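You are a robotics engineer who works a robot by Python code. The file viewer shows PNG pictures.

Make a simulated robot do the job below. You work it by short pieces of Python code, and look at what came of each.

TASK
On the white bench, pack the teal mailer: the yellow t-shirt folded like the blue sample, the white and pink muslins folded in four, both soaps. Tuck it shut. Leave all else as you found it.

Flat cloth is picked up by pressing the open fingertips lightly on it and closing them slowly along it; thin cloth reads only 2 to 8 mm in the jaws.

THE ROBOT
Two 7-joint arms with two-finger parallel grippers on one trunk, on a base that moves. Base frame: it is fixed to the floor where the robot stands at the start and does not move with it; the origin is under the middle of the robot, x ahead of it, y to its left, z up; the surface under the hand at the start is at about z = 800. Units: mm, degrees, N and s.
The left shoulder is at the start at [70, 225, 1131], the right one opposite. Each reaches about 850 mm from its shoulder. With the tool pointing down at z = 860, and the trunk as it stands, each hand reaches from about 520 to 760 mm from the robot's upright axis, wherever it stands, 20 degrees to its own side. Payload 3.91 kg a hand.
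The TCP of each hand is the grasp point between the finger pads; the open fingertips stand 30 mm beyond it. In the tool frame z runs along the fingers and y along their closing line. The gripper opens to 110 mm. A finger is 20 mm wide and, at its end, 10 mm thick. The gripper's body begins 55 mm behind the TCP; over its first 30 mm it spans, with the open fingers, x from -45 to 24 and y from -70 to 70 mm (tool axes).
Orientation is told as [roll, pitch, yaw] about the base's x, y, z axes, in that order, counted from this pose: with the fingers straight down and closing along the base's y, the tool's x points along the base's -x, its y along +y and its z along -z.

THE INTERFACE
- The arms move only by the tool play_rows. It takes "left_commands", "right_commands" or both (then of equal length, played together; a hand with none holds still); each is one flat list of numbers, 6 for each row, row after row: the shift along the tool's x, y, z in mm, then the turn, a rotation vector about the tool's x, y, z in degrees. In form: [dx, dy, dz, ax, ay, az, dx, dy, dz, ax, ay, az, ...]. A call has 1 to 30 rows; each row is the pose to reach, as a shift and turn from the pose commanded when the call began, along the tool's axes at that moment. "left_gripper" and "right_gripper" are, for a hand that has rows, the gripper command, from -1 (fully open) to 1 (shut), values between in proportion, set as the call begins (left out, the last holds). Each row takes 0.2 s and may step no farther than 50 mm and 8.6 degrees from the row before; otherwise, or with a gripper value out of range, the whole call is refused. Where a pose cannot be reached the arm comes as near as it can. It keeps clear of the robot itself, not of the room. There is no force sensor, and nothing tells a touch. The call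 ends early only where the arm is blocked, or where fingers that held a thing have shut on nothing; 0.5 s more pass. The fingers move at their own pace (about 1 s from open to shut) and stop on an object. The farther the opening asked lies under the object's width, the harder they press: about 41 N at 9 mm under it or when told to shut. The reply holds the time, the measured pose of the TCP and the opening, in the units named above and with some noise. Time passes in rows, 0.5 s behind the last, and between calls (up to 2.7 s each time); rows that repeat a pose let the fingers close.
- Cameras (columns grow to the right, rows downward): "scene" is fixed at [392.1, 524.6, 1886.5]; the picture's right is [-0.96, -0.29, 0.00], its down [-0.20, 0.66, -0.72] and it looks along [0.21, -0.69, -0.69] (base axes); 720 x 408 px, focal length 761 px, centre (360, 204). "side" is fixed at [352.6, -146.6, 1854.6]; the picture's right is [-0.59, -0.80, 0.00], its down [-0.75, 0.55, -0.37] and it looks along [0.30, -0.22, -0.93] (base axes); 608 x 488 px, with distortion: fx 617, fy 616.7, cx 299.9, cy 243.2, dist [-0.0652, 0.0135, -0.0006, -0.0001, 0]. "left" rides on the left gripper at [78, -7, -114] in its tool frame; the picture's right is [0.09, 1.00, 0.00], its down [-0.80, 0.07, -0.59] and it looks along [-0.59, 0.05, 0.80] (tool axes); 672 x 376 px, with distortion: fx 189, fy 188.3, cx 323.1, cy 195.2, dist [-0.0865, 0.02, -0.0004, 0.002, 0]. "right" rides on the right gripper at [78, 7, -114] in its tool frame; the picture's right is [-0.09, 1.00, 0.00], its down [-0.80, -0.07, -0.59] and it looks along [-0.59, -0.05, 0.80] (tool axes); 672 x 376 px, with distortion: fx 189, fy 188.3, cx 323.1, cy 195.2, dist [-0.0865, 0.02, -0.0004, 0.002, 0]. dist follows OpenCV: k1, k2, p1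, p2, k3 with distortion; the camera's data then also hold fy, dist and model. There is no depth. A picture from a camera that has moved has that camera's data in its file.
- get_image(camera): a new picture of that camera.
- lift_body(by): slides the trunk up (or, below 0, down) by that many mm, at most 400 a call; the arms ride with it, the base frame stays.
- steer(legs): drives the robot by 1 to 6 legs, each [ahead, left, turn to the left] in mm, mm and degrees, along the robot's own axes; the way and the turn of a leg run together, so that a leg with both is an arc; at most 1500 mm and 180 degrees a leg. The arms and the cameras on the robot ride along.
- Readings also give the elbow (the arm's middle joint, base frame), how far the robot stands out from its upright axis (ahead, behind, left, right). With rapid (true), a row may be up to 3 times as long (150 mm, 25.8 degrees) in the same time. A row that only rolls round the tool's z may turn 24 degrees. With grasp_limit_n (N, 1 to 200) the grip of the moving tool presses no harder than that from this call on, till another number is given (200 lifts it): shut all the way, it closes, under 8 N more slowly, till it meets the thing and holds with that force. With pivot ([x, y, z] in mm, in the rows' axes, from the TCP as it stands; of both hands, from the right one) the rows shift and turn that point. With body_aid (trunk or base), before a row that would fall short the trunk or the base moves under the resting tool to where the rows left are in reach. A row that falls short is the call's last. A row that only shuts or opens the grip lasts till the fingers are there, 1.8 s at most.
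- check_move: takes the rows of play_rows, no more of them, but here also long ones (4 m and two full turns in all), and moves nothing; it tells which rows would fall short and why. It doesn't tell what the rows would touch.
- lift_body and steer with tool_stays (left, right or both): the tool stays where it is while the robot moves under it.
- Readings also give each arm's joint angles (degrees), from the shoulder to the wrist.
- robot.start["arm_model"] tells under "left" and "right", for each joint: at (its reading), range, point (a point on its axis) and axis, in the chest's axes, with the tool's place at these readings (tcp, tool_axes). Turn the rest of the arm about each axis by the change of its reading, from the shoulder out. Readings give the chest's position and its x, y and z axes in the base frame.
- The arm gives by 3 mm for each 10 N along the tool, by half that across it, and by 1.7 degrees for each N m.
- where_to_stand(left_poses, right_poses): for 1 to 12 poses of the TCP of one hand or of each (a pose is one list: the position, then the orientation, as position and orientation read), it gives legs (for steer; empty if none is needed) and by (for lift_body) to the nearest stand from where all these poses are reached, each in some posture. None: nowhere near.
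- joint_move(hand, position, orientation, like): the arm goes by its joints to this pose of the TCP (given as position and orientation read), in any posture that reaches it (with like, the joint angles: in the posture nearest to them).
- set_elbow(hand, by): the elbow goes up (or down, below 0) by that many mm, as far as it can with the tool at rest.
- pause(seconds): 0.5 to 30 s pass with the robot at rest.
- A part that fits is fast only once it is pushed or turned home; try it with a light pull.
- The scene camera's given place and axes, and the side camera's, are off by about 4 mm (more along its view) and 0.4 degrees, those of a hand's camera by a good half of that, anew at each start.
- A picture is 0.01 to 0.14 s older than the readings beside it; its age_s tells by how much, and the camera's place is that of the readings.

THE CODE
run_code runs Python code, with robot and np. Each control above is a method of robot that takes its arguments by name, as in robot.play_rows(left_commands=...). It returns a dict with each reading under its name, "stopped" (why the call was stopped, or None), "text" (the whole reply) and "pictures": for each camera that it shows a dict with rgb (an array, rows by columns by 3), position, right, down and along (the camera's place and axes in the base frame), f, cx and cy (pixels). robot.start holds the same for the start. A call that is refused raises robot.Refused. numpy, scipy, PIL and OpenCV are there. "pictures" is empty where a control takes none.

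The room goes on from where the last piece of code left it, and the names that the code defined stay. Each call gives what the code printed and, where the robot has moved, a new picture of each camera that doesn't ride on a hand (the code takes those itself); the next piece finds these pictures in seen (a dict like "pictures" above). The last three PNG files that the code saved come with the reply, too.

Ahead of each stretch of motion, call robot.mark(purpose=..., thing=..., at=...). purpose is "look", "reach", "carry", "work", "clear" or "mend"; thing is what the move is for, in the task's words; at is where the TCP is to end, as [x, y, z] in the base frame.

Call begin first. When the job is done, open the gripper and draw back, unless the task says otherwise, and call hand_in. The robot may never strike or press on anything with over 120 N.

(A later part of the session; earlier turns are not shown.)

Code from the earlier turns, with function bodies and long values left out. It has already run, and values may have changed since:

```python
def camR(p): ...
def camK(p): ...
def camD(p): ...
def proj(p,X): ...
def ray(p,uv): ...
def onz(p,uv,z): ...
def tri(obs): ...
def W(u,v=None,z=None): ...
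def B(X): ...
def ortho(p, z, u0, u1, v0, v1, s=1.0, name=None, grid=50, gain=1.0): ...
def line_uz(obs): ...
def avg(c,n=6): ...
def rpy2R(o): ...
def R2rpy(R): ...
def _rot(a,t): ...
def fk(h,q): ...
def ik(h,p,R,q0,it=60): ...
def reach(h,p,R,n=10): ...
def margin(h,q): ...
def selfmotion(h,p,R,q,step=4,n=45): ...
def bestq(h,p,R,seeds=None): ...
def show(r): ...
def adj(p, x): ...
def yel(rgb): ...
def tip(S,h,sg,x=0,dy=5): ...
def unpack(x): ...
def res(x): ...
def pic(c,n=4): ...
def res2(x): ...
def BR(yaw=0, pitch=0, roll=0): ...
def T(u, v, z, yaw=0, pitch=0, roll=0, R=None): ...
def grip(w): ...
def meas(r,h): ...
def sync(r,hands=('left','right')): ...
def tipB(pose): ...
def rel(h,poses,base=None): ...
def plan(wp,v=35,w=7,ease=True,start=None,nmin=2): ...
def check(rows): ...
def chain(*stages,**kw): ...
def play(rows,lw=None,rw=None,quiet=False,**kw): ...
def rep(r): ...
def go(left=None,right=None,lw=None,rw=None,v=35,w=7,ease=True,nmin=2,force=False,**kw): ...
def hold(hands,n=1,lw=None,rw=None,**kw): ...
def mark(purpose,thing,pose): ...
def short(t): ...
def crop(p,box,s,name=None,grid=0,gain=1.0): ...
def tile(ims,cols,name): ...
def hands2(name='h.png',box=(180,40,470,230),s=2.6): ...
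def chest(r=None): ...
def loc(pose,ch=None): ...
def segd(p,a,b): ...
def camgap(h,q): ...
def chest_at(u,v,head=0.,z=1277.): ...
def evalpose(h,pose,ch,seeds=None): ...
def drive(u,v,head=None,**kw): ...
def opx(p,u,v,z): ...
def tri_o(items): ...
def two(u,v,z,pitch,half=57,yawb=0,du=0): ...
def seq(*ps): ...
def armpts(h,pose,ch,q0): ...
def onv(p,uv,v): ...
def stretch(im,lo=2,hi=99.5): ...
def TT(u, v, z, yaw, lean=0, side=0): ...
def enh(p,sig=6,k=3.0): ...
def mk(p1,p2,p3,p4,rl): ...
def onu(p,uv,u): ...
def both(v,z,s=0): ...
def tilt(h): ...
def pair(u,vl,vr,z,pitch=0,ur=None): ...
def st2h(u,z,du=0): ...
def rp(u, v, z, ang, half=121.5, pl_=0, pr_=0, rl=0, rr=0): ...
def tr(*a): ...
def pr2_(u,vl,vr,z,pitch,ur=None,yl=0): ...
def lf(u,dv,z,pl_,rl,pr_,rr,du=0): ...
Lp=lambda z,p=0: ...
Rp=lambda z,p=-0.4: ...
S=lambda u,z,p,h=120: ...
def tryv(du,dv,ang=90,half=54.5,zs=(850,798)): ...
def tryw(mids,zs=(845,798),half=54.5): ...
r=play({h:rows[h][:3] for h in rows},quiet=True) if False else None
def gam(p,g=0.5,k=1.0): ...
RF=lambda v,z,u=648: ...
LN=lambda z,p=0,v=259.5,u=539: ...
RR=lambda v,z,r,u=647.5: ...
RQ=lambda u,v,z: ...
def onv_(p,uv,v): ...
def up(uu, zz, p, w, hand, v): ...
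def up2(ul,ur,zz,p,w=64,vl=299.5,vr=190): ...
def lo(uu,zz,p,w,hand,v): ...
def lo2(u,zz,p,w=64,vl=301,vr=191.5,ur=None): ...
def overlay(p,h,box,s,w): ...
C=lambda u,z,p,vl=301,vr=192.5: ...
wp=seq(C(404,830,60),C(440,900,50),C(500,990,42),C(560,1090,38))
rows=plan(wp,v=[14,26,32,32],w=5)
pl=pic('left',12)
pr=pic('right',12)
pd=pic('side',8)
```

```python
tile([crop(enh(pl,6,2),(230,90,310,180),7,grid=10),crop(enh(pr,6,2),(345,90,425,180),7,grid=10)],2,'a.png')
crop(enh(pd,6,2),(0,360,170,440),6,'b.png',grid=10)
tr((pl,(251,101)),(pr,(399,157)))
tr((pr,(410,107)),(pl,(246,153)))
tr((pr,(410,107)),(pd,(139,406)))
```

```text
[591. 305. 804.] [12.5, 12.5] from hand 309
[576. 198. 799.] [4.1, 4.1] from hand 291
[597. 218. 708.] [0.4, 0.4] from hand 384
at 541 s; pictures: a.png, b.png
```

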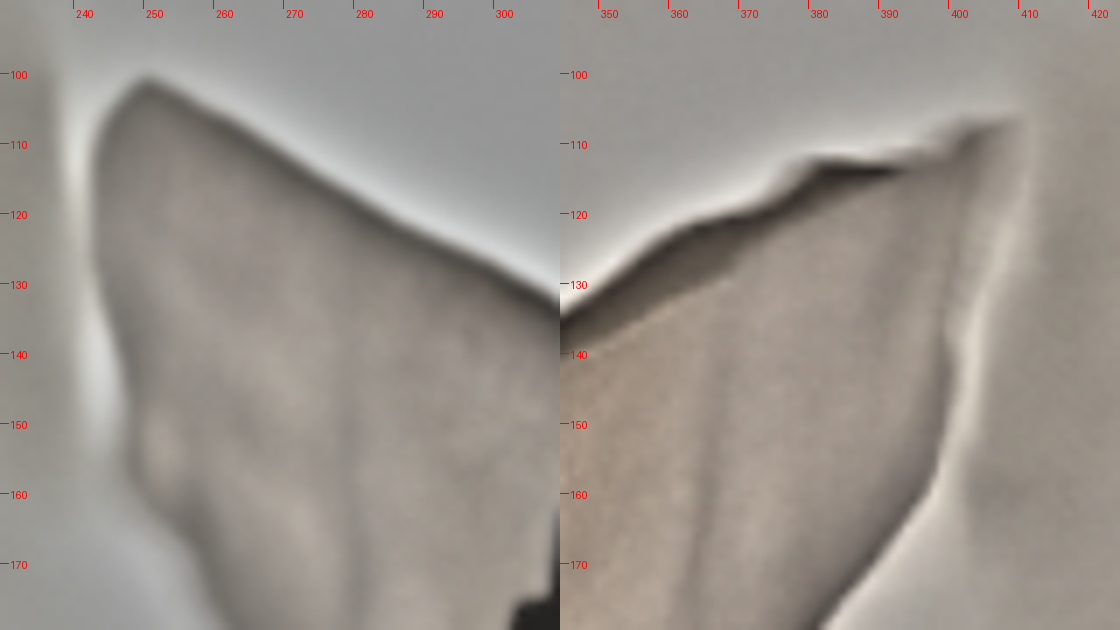

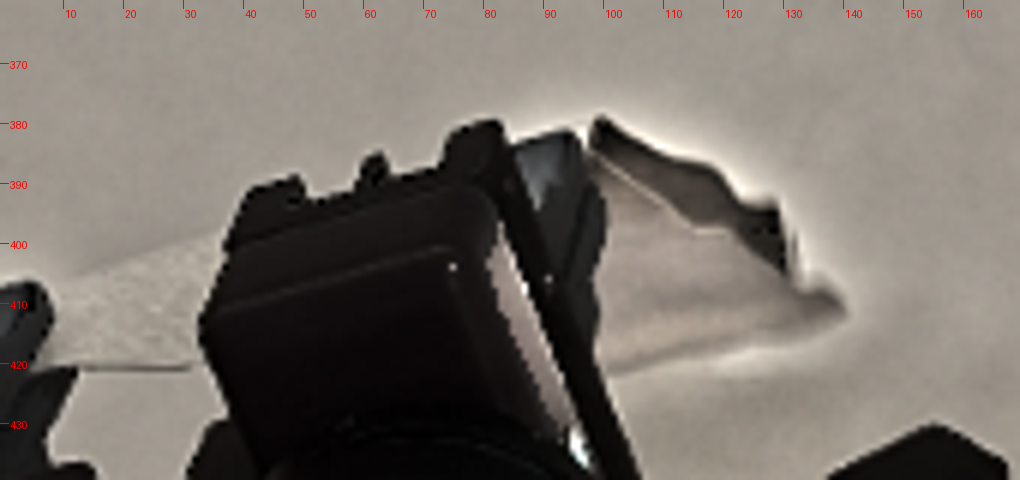

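```python
tr((pr,(410.5,107)),(pd,(140.5,411)))
tr((pr,(404,107.5)),(pd,(134,405)))
tr((pr,(381,112.5)),(pd,(128,393)))
tr((pr,(319,149)),(pd,(99.5,379.5)))
for v in (180,190,200,210): print(onv_(pr,(410.5,107),v).round(), onv_(pd,(140.5,411),v).round())
for v in (305,315,325): print(onv_(pl,(251,100),v).round())
```

```text
[570. 197. 803.] [0.2, 0.2] from hand 287
[584. 203. 799.] [3.5, 3.5] from hand 292
[582. 186. 914.] [1.4, 1.4] from hand 177
[ 576.  184. 1069.] [0.8, 0.8] from hand 27
[548. 180. 884.] [555. 180. 887.]
[561. 190. 836.] [564. 190. 839.]
[574. 200. 789.] [572. 200. 791.]
[587. 210. 742.] [581. 210. 743.]
[608. 305. 794.]
[589. 315. 846.]
[571. 325. 899.]
at 541 s; pictures: none, as the robot has not moved
```

```python
C2=lambda u,v,z,p: {'left':T(u,v+54.3,z,yaw=-90,pitch=p),'right':T(u,v-54.3,z,yaw=90,pitch=p)}
wp=seq(C2(560,246.7,1198,44))
mark('carry','white muslin',C2(690,-209,1198,44)['right'])
go(**wp,v=35,w=5)
drive(150,-207,-19.5)
pl=pic('left',8);pr=pic('right',8);pd=pic('side',8);ps=pic('scene',8)
tile([crop(pl,(150,40,500,240),3,grid=20),crop(pr,(170,40,520,240),3,grid=20)],1,'a.png')
```

```text
t 542.5 base [101.6, 228.0, -19.7] chest z 1341.3
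  left tip [ 559.1  301.5 1198. ] err [-0.9  0.5  0. ] ang 0.3 w 2.4 q [127, 22, -111, 118, -72, -17, 94] el [ 323.  570. 1507.]
  right tip [ 560.1  192.  1198.2] err [ 0.1 -0.4  0.2] ang 0.2 w 2.4 q [127, 23, -111, 118, -72, -17, 94] el [ 321.  -77. 1506.]
base uv [ 151.3 -222.3] heading -20.1
t 546.1 base [68.4, -260.0, -20.1] chest z 1341.3
  left tip [ 687.6 -170.9 1198.1] err [0. 0. 0.] ang 0.0 w 2.4 q [127, 22, -111, 118, -72, -16, 95] el [ 453.   99. 1507.]
  right tip [ 687.6 -280.5 1197.3] err [0. 0. 0.] ang 0.0 w 2.4 q [127, 23, -111, 118, -72, -17, 94] el [ 447. -547. 1506.]
at 547 s; pictures: scene, side, a.png
```

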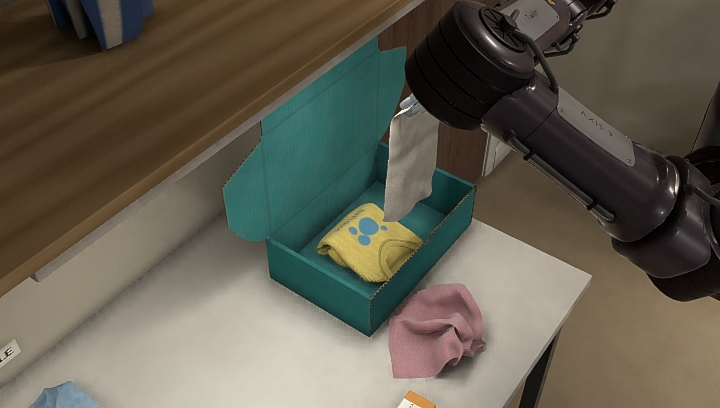

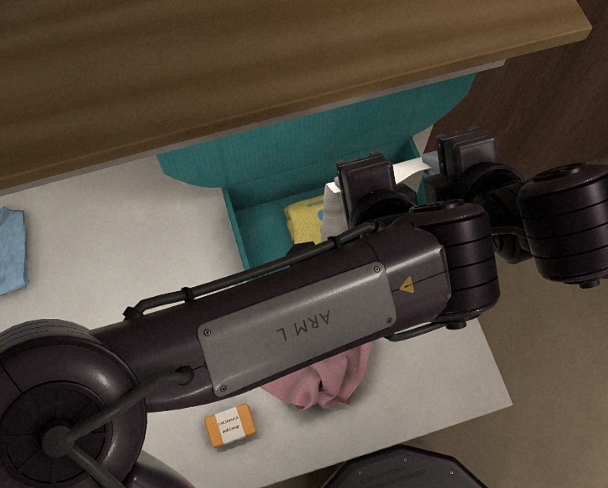

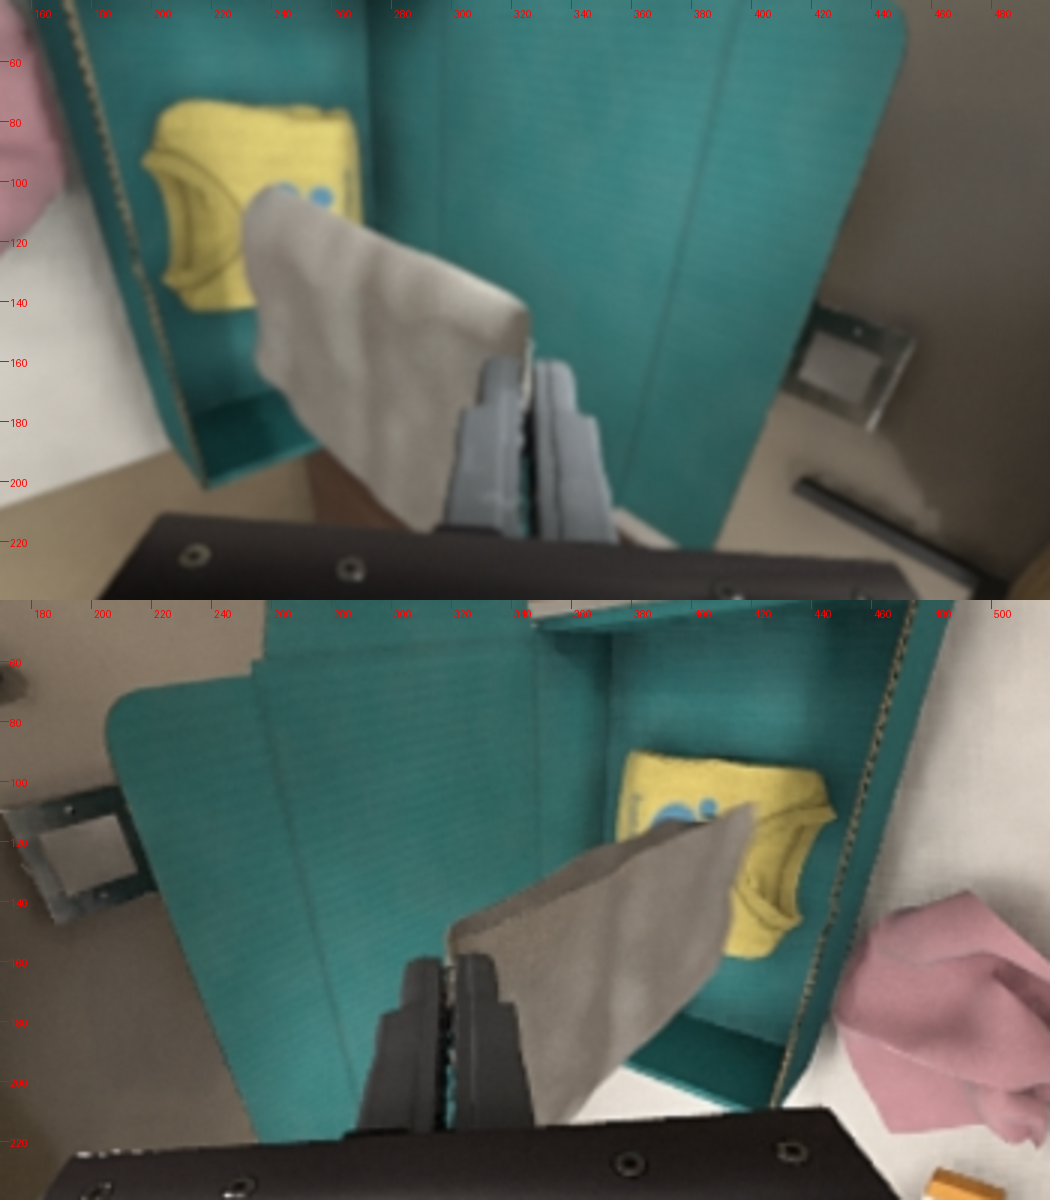

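```python
LID=dict(pl=pic('left',16),pr=pic('right',16),ps=pic('scene',8),pd=pic('side',8))
ps=LID['ps'];pl=LID['pl'];pr=LID['pr']
tile([crop(ps,(370,170,450,240),7,grid=10),crop(pl,(210,85,290,175),6,grid=10),crop(pr,(380,85,460,175),6,grid=10)],3,'a.png')
tr((ps,(387,221.5)),(pl,(241,101)))
tr((ps,(431.5,194)),(pr,(421,106.5)))
tr((pl,(196.5,93)),(pr,(437,145)))
tr((pl,(204,136)),(pr,(447.5,111)))
tr((pl,(256.5,105.5)),(pr,(386,125)))
```

```text
[ 718. -160.  951.] [8.5, 8.5] from hand 276
[ 698. -282.  934.] [4.4, 4.4] from hand 264
[ 694. -165.  795.] [0.2, 0.2] from hand 419
[ 683. -252.  819.] [1.2, 1.2] from hand 380
[ 824. -201.  816.] [1.6, 1.6] from hand 413
at 547 s; pictures: a.png
```

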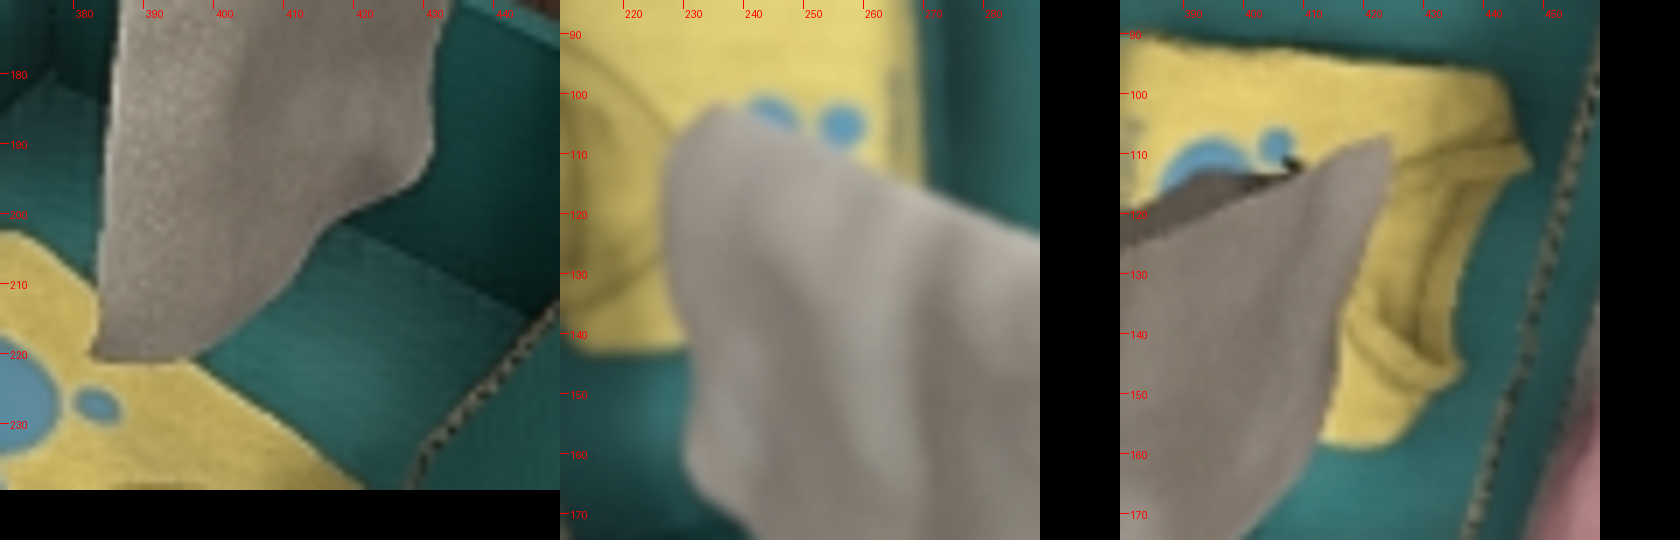

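```python
tr((ps,(382.5,220.5)),(pl,(235,101.5)))
tr((ps,(431,192)),(pr,(424,107)))
tr((ps,(431,192)),(pl,(231,162)))
for v in (-170,-190,-210): print(onv_(ps,(398,221),v).round())
vv=-208
wp=seq(C2(690,vv,1140,40),C2(694,vv,1092,37),C2(722,vv,1066,35),C2(775,vv,1020,33),C2(840,vv,962,32))
rows=plan(wp,v=[30,22,18,20,20],w=5); print(len(rows['left']),short(check(rows)))
```

```text
[ 718. -160.  947.] [0.2, 0.2] from hand 279
[ 695. -281.  938.] [0.7, 0.7] from hand 260
[ 687. -265.  954.] [1.4, 1.4] from hand 243
[ 692. -170.  953.]
[ 705. -190.  929.]
[ 717. -210.  906.]
16 every row is in reach
at 547 s; pictures: scene, side
```

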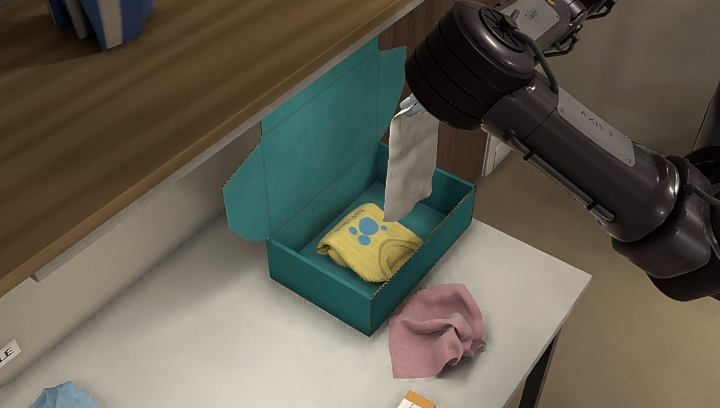

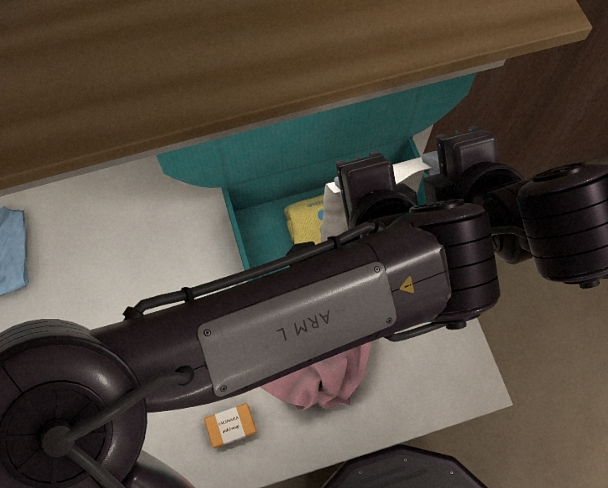

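```python
vv=-210
wp=seq(C2(684,-215,1135,40),C2(684,vv,1076,37),C2(722,vv,1060,35),C2(778,vv,1016,33),C2(836,vv,958,32))
mark('work','white muslin',wp['right'][-1])
go(**wp,v=[30,22,14,18,18],w=5)
pl=pic('left',8);pr=pic('right',8);pd=pic('side',8);ps=pic('scene',8)
tile([crop(pl,(120,40,420,240),3.4,grid=20),crop(pr,(240,40,540,240),3.4,grid=20)],1,'a.png')
tile([crop(ps,(290,130,470,310),5,grid=20)],1,'b.png')
```

```text
t 551.4 base [68.4, -260.0, -20.1] chest z 1340.9
  left tip [ 837.3 -154.9  957.9] err [ 1.3  0.8 -0.1] ang 0.3 w 2.4 q [94, 11, -123, 68, -45, -14, 61] el [ 519.   42. 1349.]
  right tip [ 836.3 -263.1  958.3] err [0.3 1.2 0.3] ang 0.3 w 2.4 q [93, 6, -124, 65, -45, -12, 63] el [ 517. -462. 1347.]
at 551 s; pictures: scene, side, a.png, b.png
```

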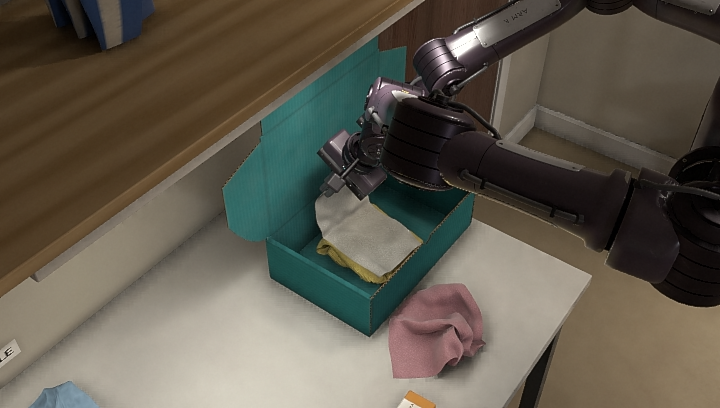

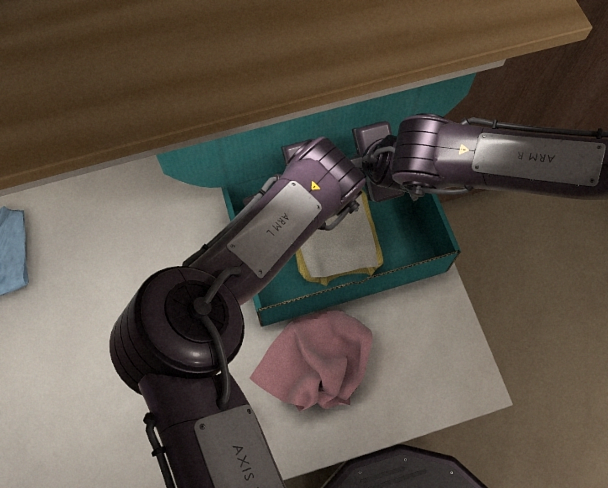

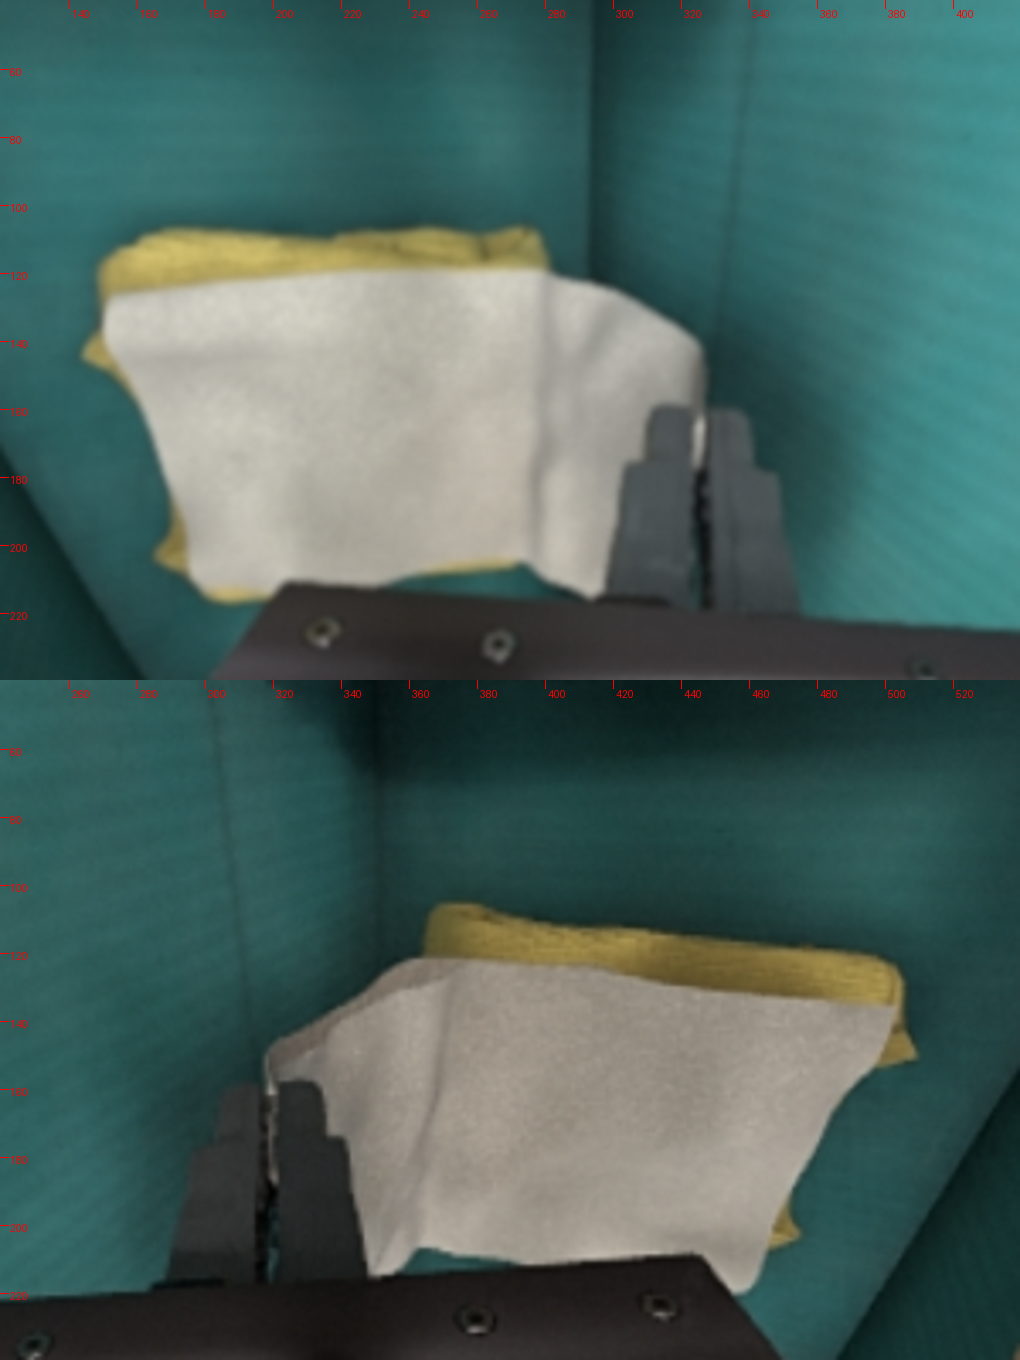

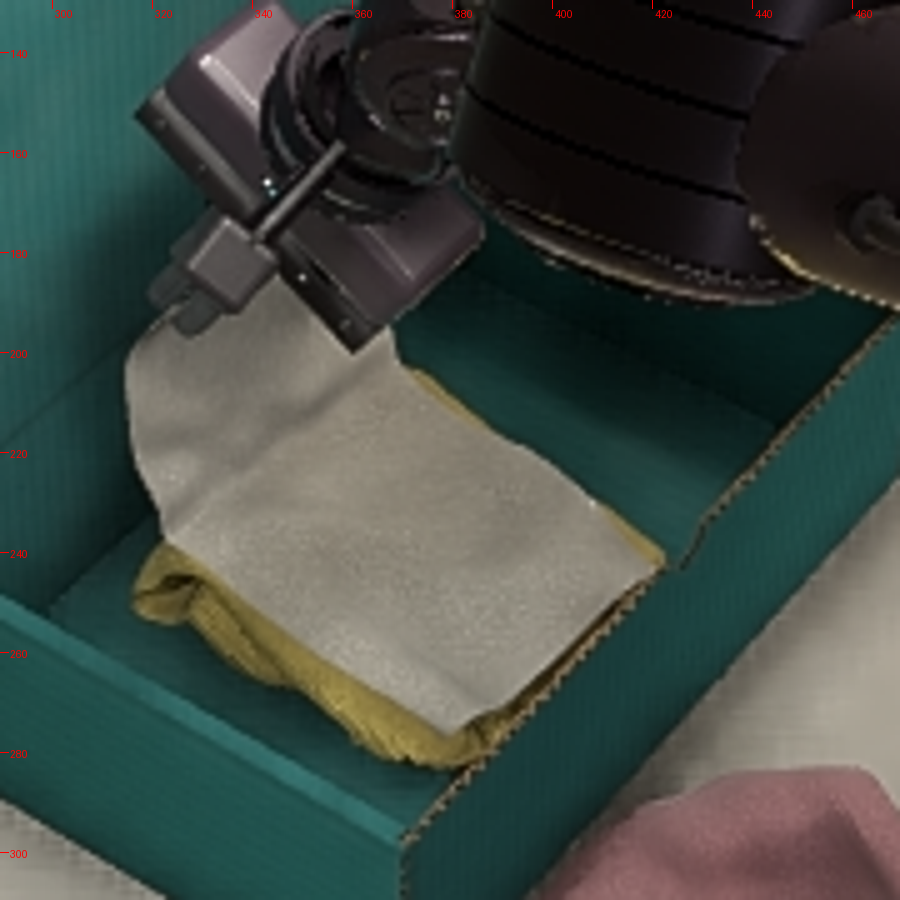

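```python
tr((pl,(151,127)),(pr,(459,219)))
tr((pl,(151,127)),(ps,(379,276)))
tr((pr,(503,135)),(pl,(179,211)))
tr((pr,(503,135)),(ps,(422,243)))
tr((pl,(281,119)),(ps,(323,237)))
tr((pr,(374,121.5)),(ps,(369,203)))
tile([ortho(pl,825,660,880,-300,-110,3,None,20),ortho(pr,825,660,880,-300,-110,3,None,20)],2,'a.png')
```

```text
[ 704. -142.  820.] [2.6, 2.6] from hand 227
[ 708. -141.  825.] [0.4, 0.4] from hand 223
[ 695. -264.  811.] [0.7, 0.7] from hand 204
[ 695. -265.  815.] [0.3, 0.3] from hand 201
[ 843. -142.  844.] [2.3, 2.3] from hand 168
[ 829. -274.  840.] [1.6, 1.6] from hand 118
at 551 s; pictures: a.png
```

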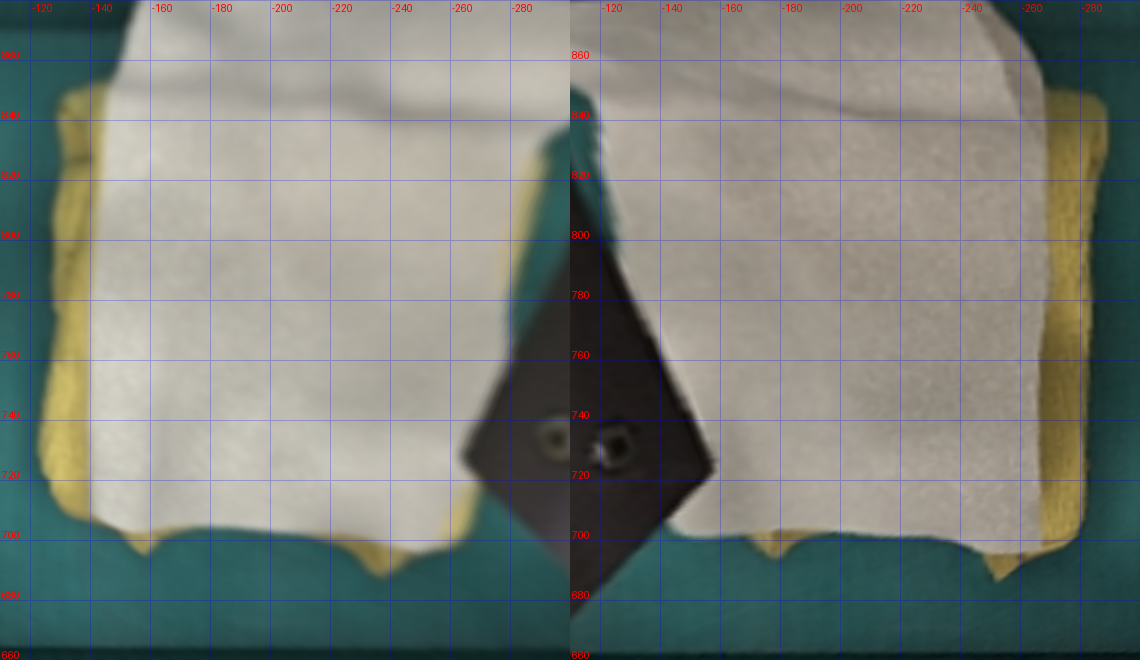

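```python
C3=lambda u,v,z,p,du=0: {'left':T(u+du,v+54.3,z,yaw=-90,pitch=p),'right':T(u-du,v-54.3,z,yaw=90,pitch=p)}
vv=-209
wp=seq(C3(800,vv,955,29,1),C3(763,vv,931,25,2),C3(735,vv,895,21,3),C3(720,vv,862,17,4),C3(716,vv,845,16,4))
mark('work','white muslin',wp['right'][-1])
go(**wp,v=[18,18,18,16,10],w=5)
pl=pic('left',8);pr=pic('right',8);pd=pic('side',8);ps=pic('scene',8)
tile([crop(pl,(240,60,540,240),3.4,grid=20),crop(pr,(100,60,400,240),3.4,grid=20)],1,'a.png')
tile([crop(ps,(290,130,470,310),5,grid=20)],1,'b.png')
```

```text
t 554.4 base [68.4, -260.0, -20.1] chest z 1341.8
  left tip [ 720.9 -154.1  844.7] err [ 0.9  0.6 -0.3] ang 0.2 w 2.4 q [82, 12, -122, 72, -48, -12, 62] el [ 514.   49. 1292.]
  right tip [ 711.8 -262.6  845.1] err [-0.2  0.7  0.1] ang 0.1 w 2.4 q [83, 7, -124, 70, -48, -11, 66] el [ 513. -470. 1295.]
at 554 s; pictures: scene, side, a.png, b.png
```

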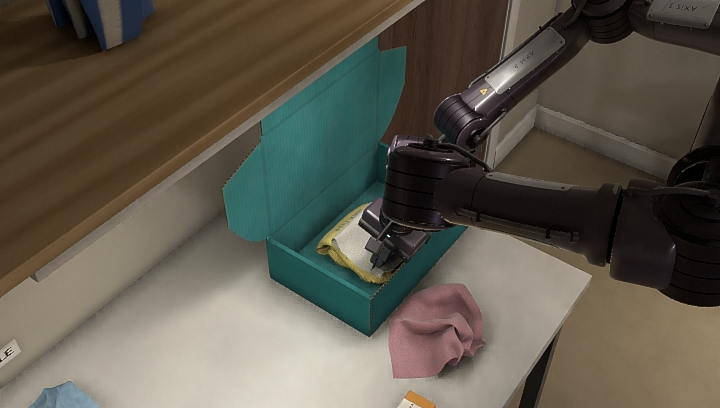

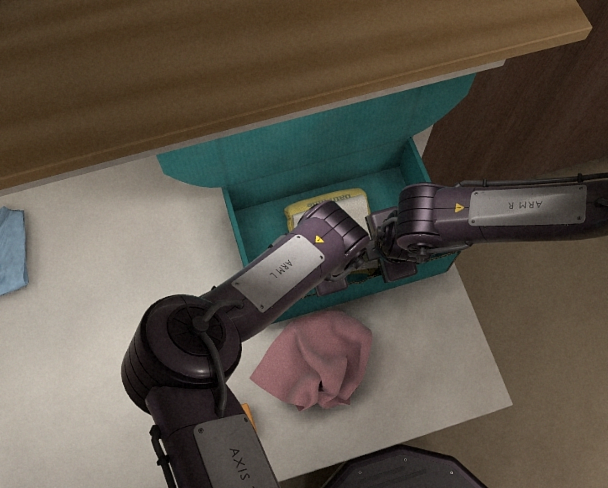

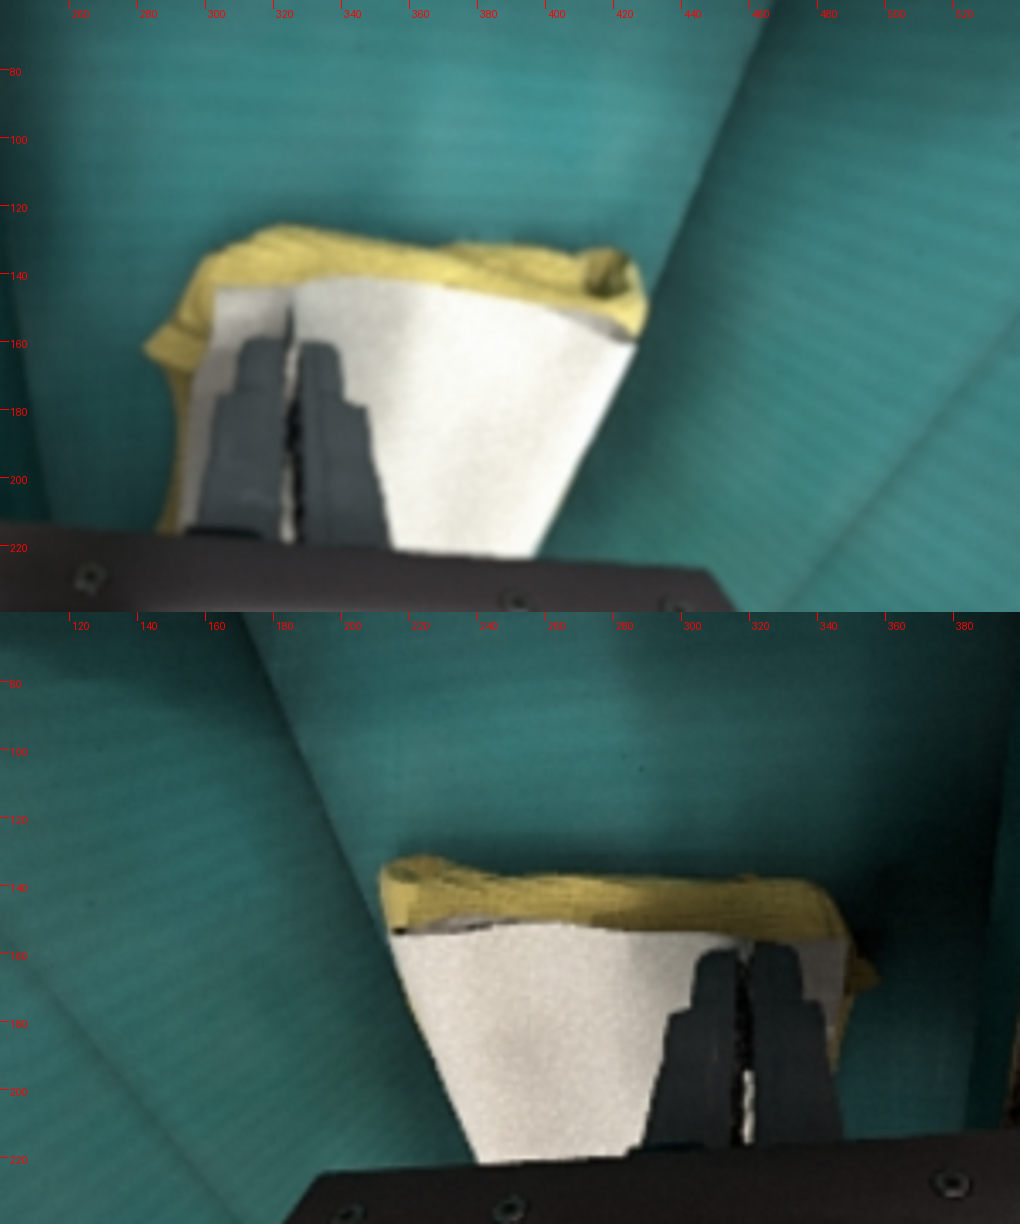

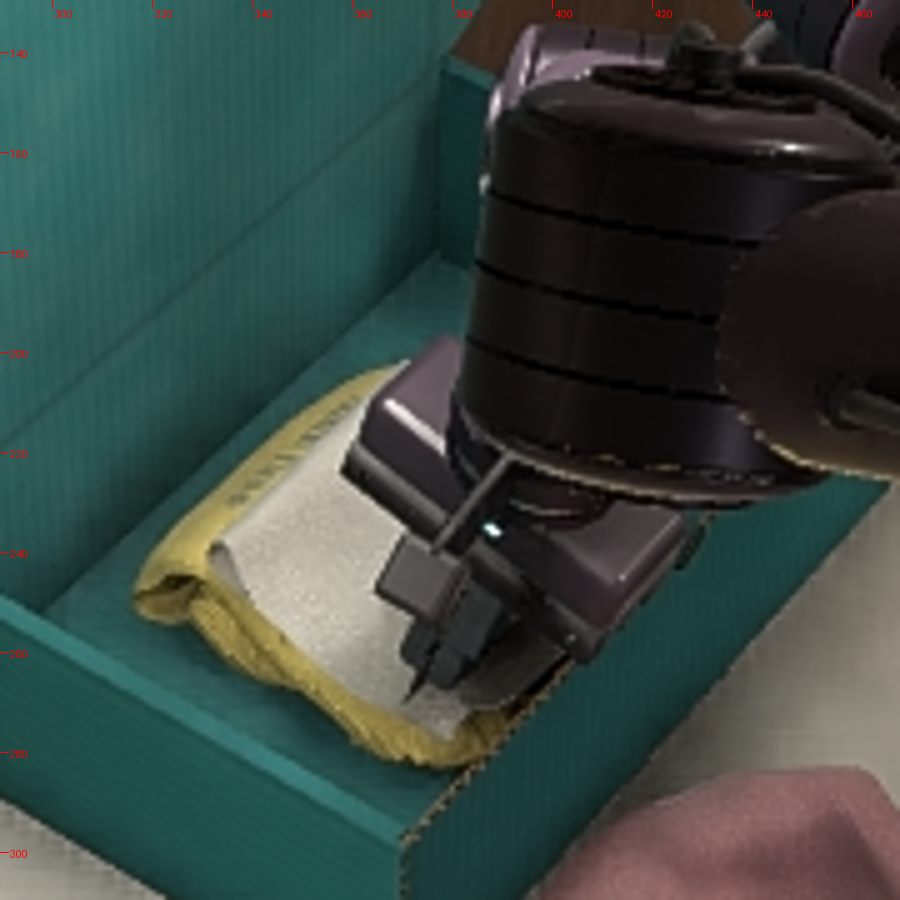

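```python
mark('clear','white muslin',C2(660,-209,1000,14)['right'])
hold(['left','right'],3,lw=26,rw=26,grasp_limit_n=22,quiet=True)
go(**seq(C3(709,-209,872,15,4),C3(695,-209,930,14,2),C2(650,-200,990,12)),v=[14,30,30],w=5)
pl=pic('left',8);pr=pic('right',8);pd=pic('side',8);ps=pic('scene',8)
tile([crop(pl,(150,40,500,240),3,grid=20),crop(pr,(170,40,520,240),3,grid=20)],1,'a.png')
tile([crop(ps,(290,170,500,400),4.5,grid=20)],1,'b.png')
```

```text
t 558.3 base [68.4, -260.0, -20.1] chest z 1341.3
  left tip [ 651.9 -143.9  990.3] err [1.9 1.8 0.3] ang 0.2 w 26.4 q [99, 25, -113, 101, -67, -7, 76] el [ 500.  111. 1378.]
  right tip [ 650.2 -252.9  990.4] err [0.2 1.4 0.4] ang 0.2 w 26.4 q [100, 15, -114, 96, -66, -4, 80] el [ 508. -509. 1386.]
at 558 s; pictures: scene, side, a.png, b.png
```

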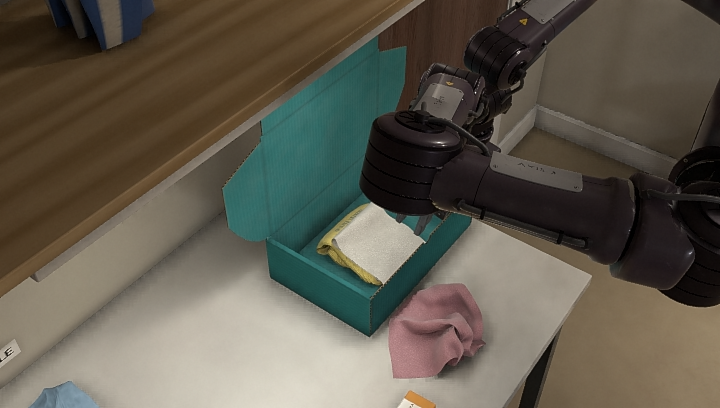

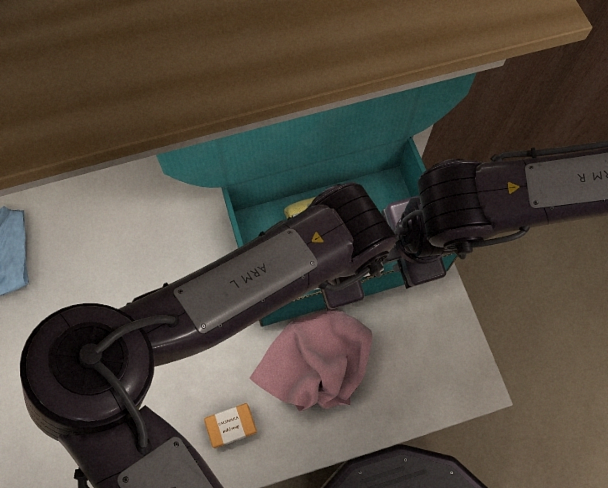

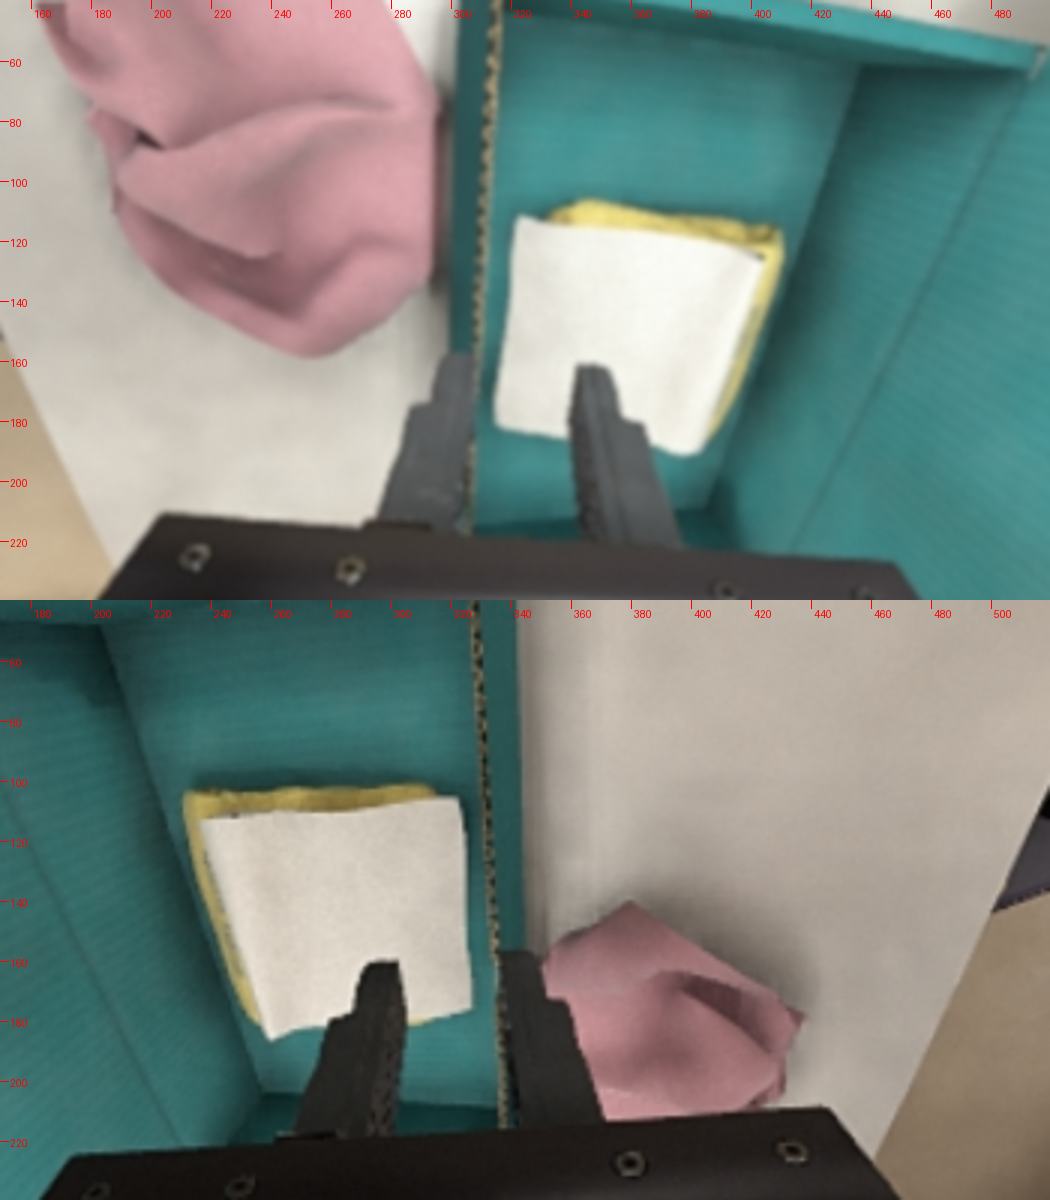

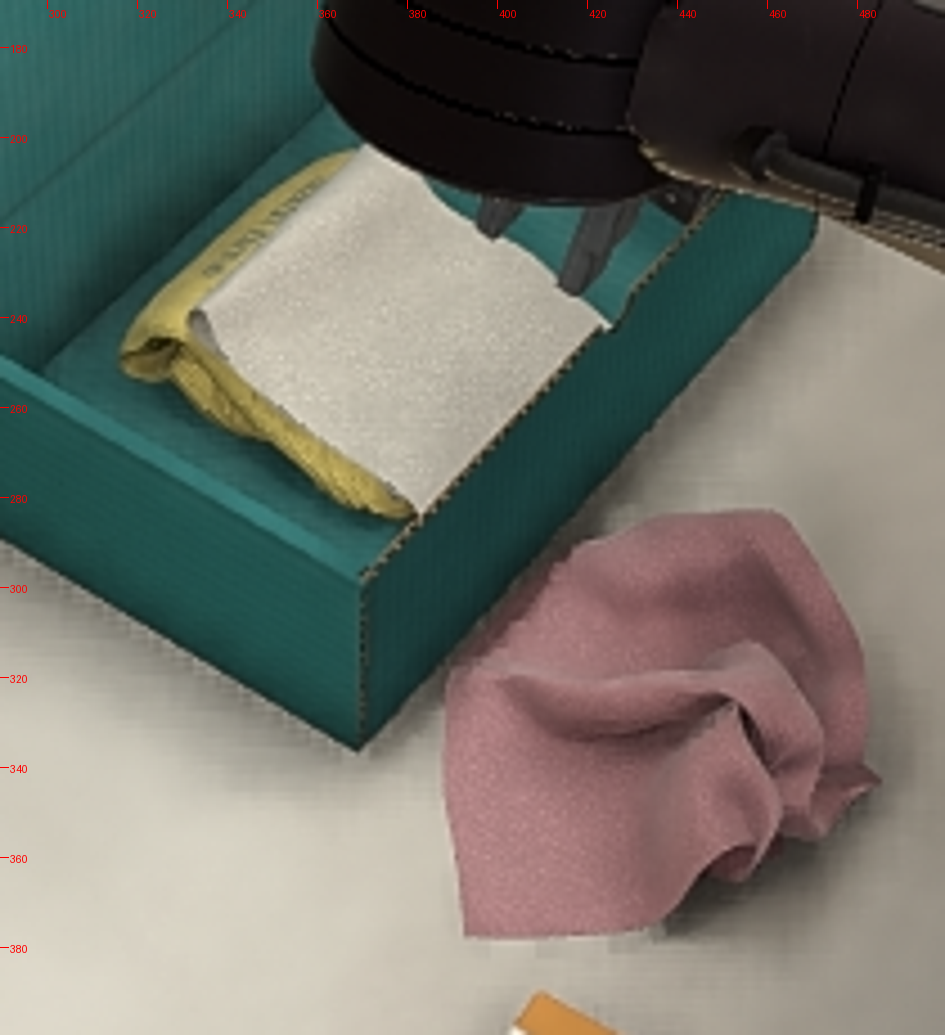

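```python
tr((pl,(323,111)),(pr,(327,176)))
tr((pl,(315,182)),(pr,(322,105)))
tr((pl,(404,126)),(pr,(260,186)))
tr((pl,(380,191)),(pr,(236,113)))
pl=pic('left',24);pr=pic('right',24);pd=pic('side',24);ps=pic('scene',24)
PK=dict(pl=pl,pr=pr,pd=pd,ps=ps)
tile([crop(pl,(130,0,310,170),5.5,grid=20,gain=1.1)],1,'a.png')
tile([crop(pd,(235,300,385,420),7,grid=20,gain=1.5)],1,'b.png')
tile([crop(ps,(375,270,500,390),8,grid=20,gain=1.4)],1,'c.png')
```

```text
[ 689. -136.  808.] [1.1, 1.1] from hand 221
[ 684. -272.  815.] [0.1, 0.1] from hand 180
[ 812. -140.  860.] [1.0, 1.0] from hand 237
[ 815. -277.  852.] [1.5, 1.5] from hand 216
at 558 s; pictures: a.png, b.png, c.png
```

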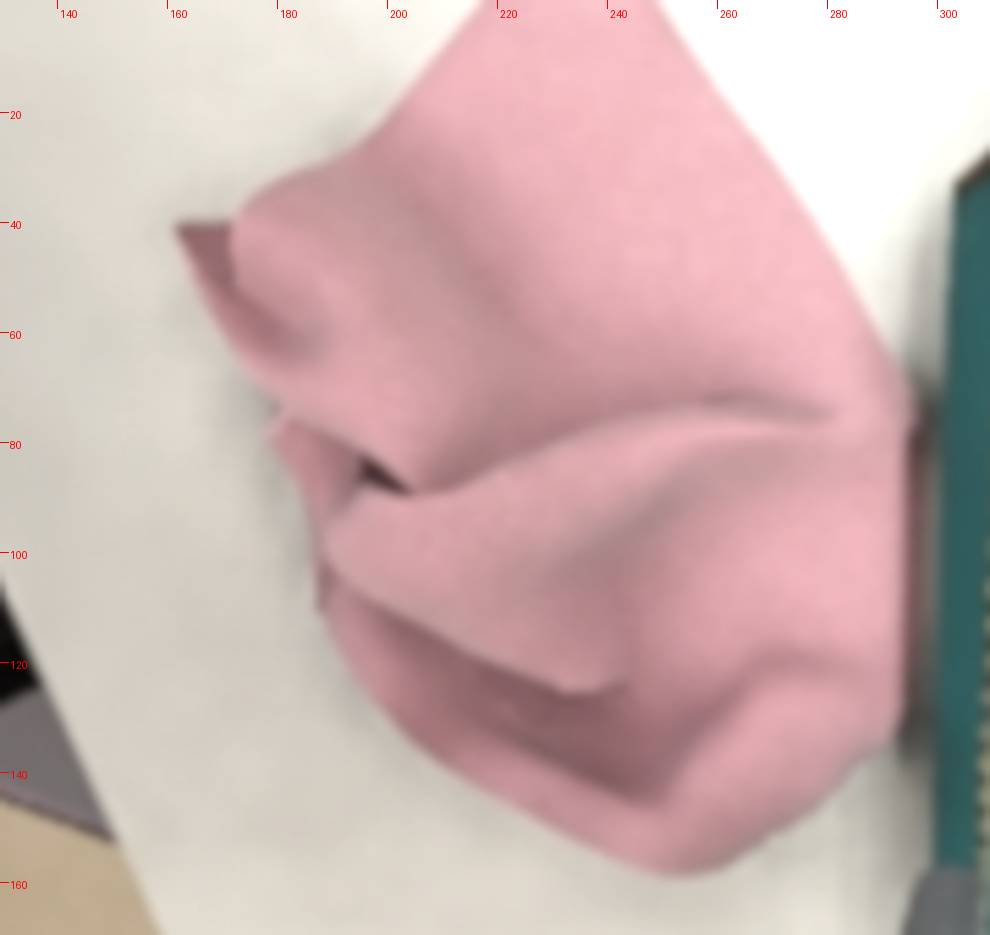

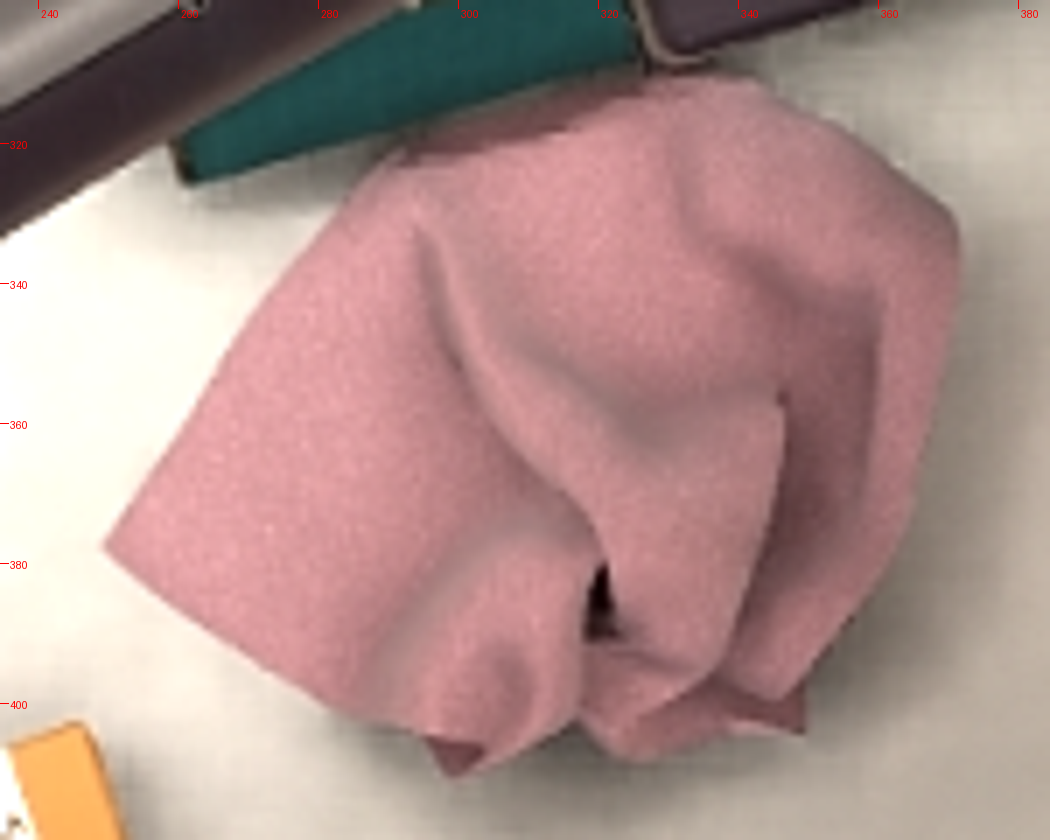

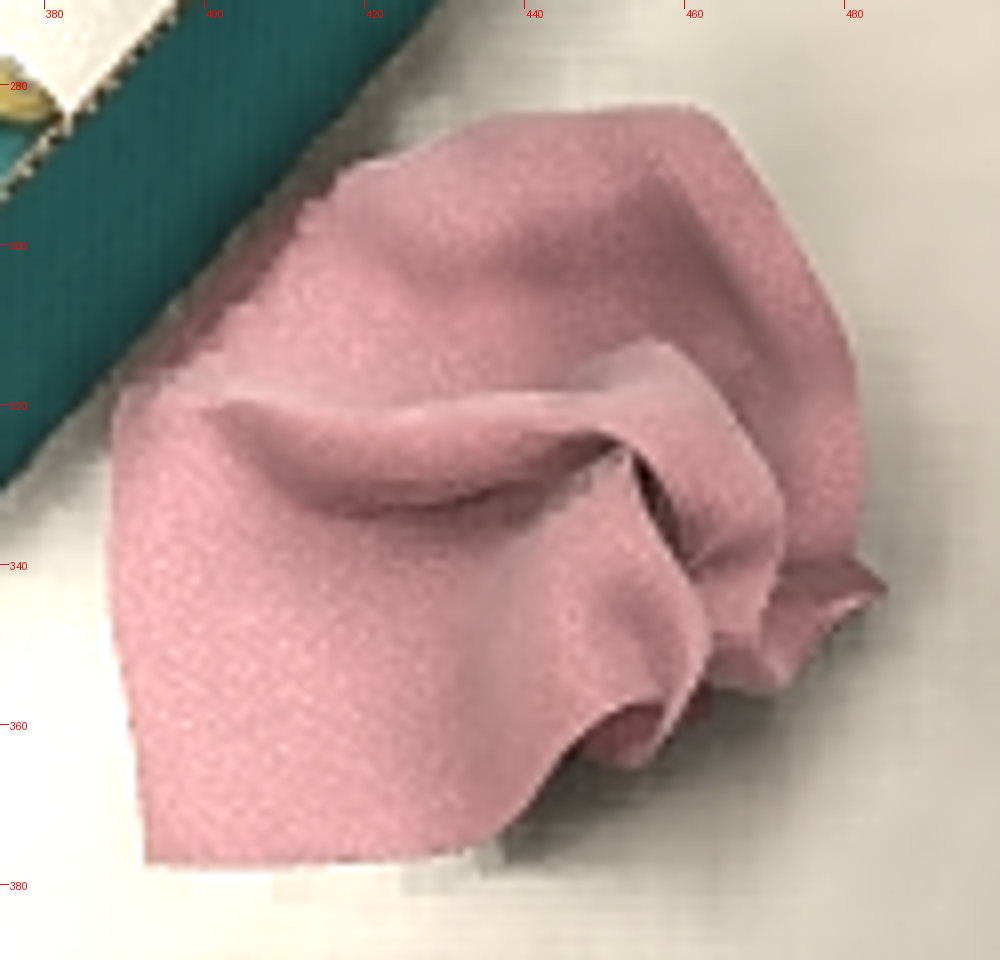

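```python
tr((pd,(249.5,377.5)),(ps,(392.7,377.3)))
tr((pd,(349.3,404)),(ps,(485,343)))
tr((pd,(349.3,404)),(ps,(485,343)),(pr,(437.5,178)))
tr((pd,(324,408)),(ps,(472,355.5)))
tr((pd,(300,410.5)),(pl,(162,41.5)))
tr((pd,(300,410.5)),(ps,(454,365)))
tr((pd,(285,402)),(ps,(435,375)))
tr((pd,(296,405)),(pl,(172,41)))
tr((pd,(346,356)),(ps,(457,312.5)))
tr((pd,(371,331)),(ps,(461,283)))
crop(pr,(340,130,450,220),9,'a.png',grid=10,gain=1.2)
```

```text
[573.   9. 797.] [0.2, 0.2] from hand 335
[ 482. -139.  805.] [0.5, 0.5] from hand 275
[ 481. -139.  806.] [0.3, 0.7, 0.4] from hand 275
[485. -96. 815.] [0.9, 0.9] from hand 288
[491. -56. 842.] [0.0, 0.0] from hand 294
[495. -56. 824.] [1.7, 1.7] from hand 301
[518. -37. 798.] [1.4, 1.4] from hand 319
[501. -54. 841.] [1.2, 1.2] from hand 291
[ 555. -158.  817.] [2.9, 2.9] from hand 220
[ 580. -211.  830.] [3.5, 3.5] from hand 180
at 558 s; pictures: a.png
```

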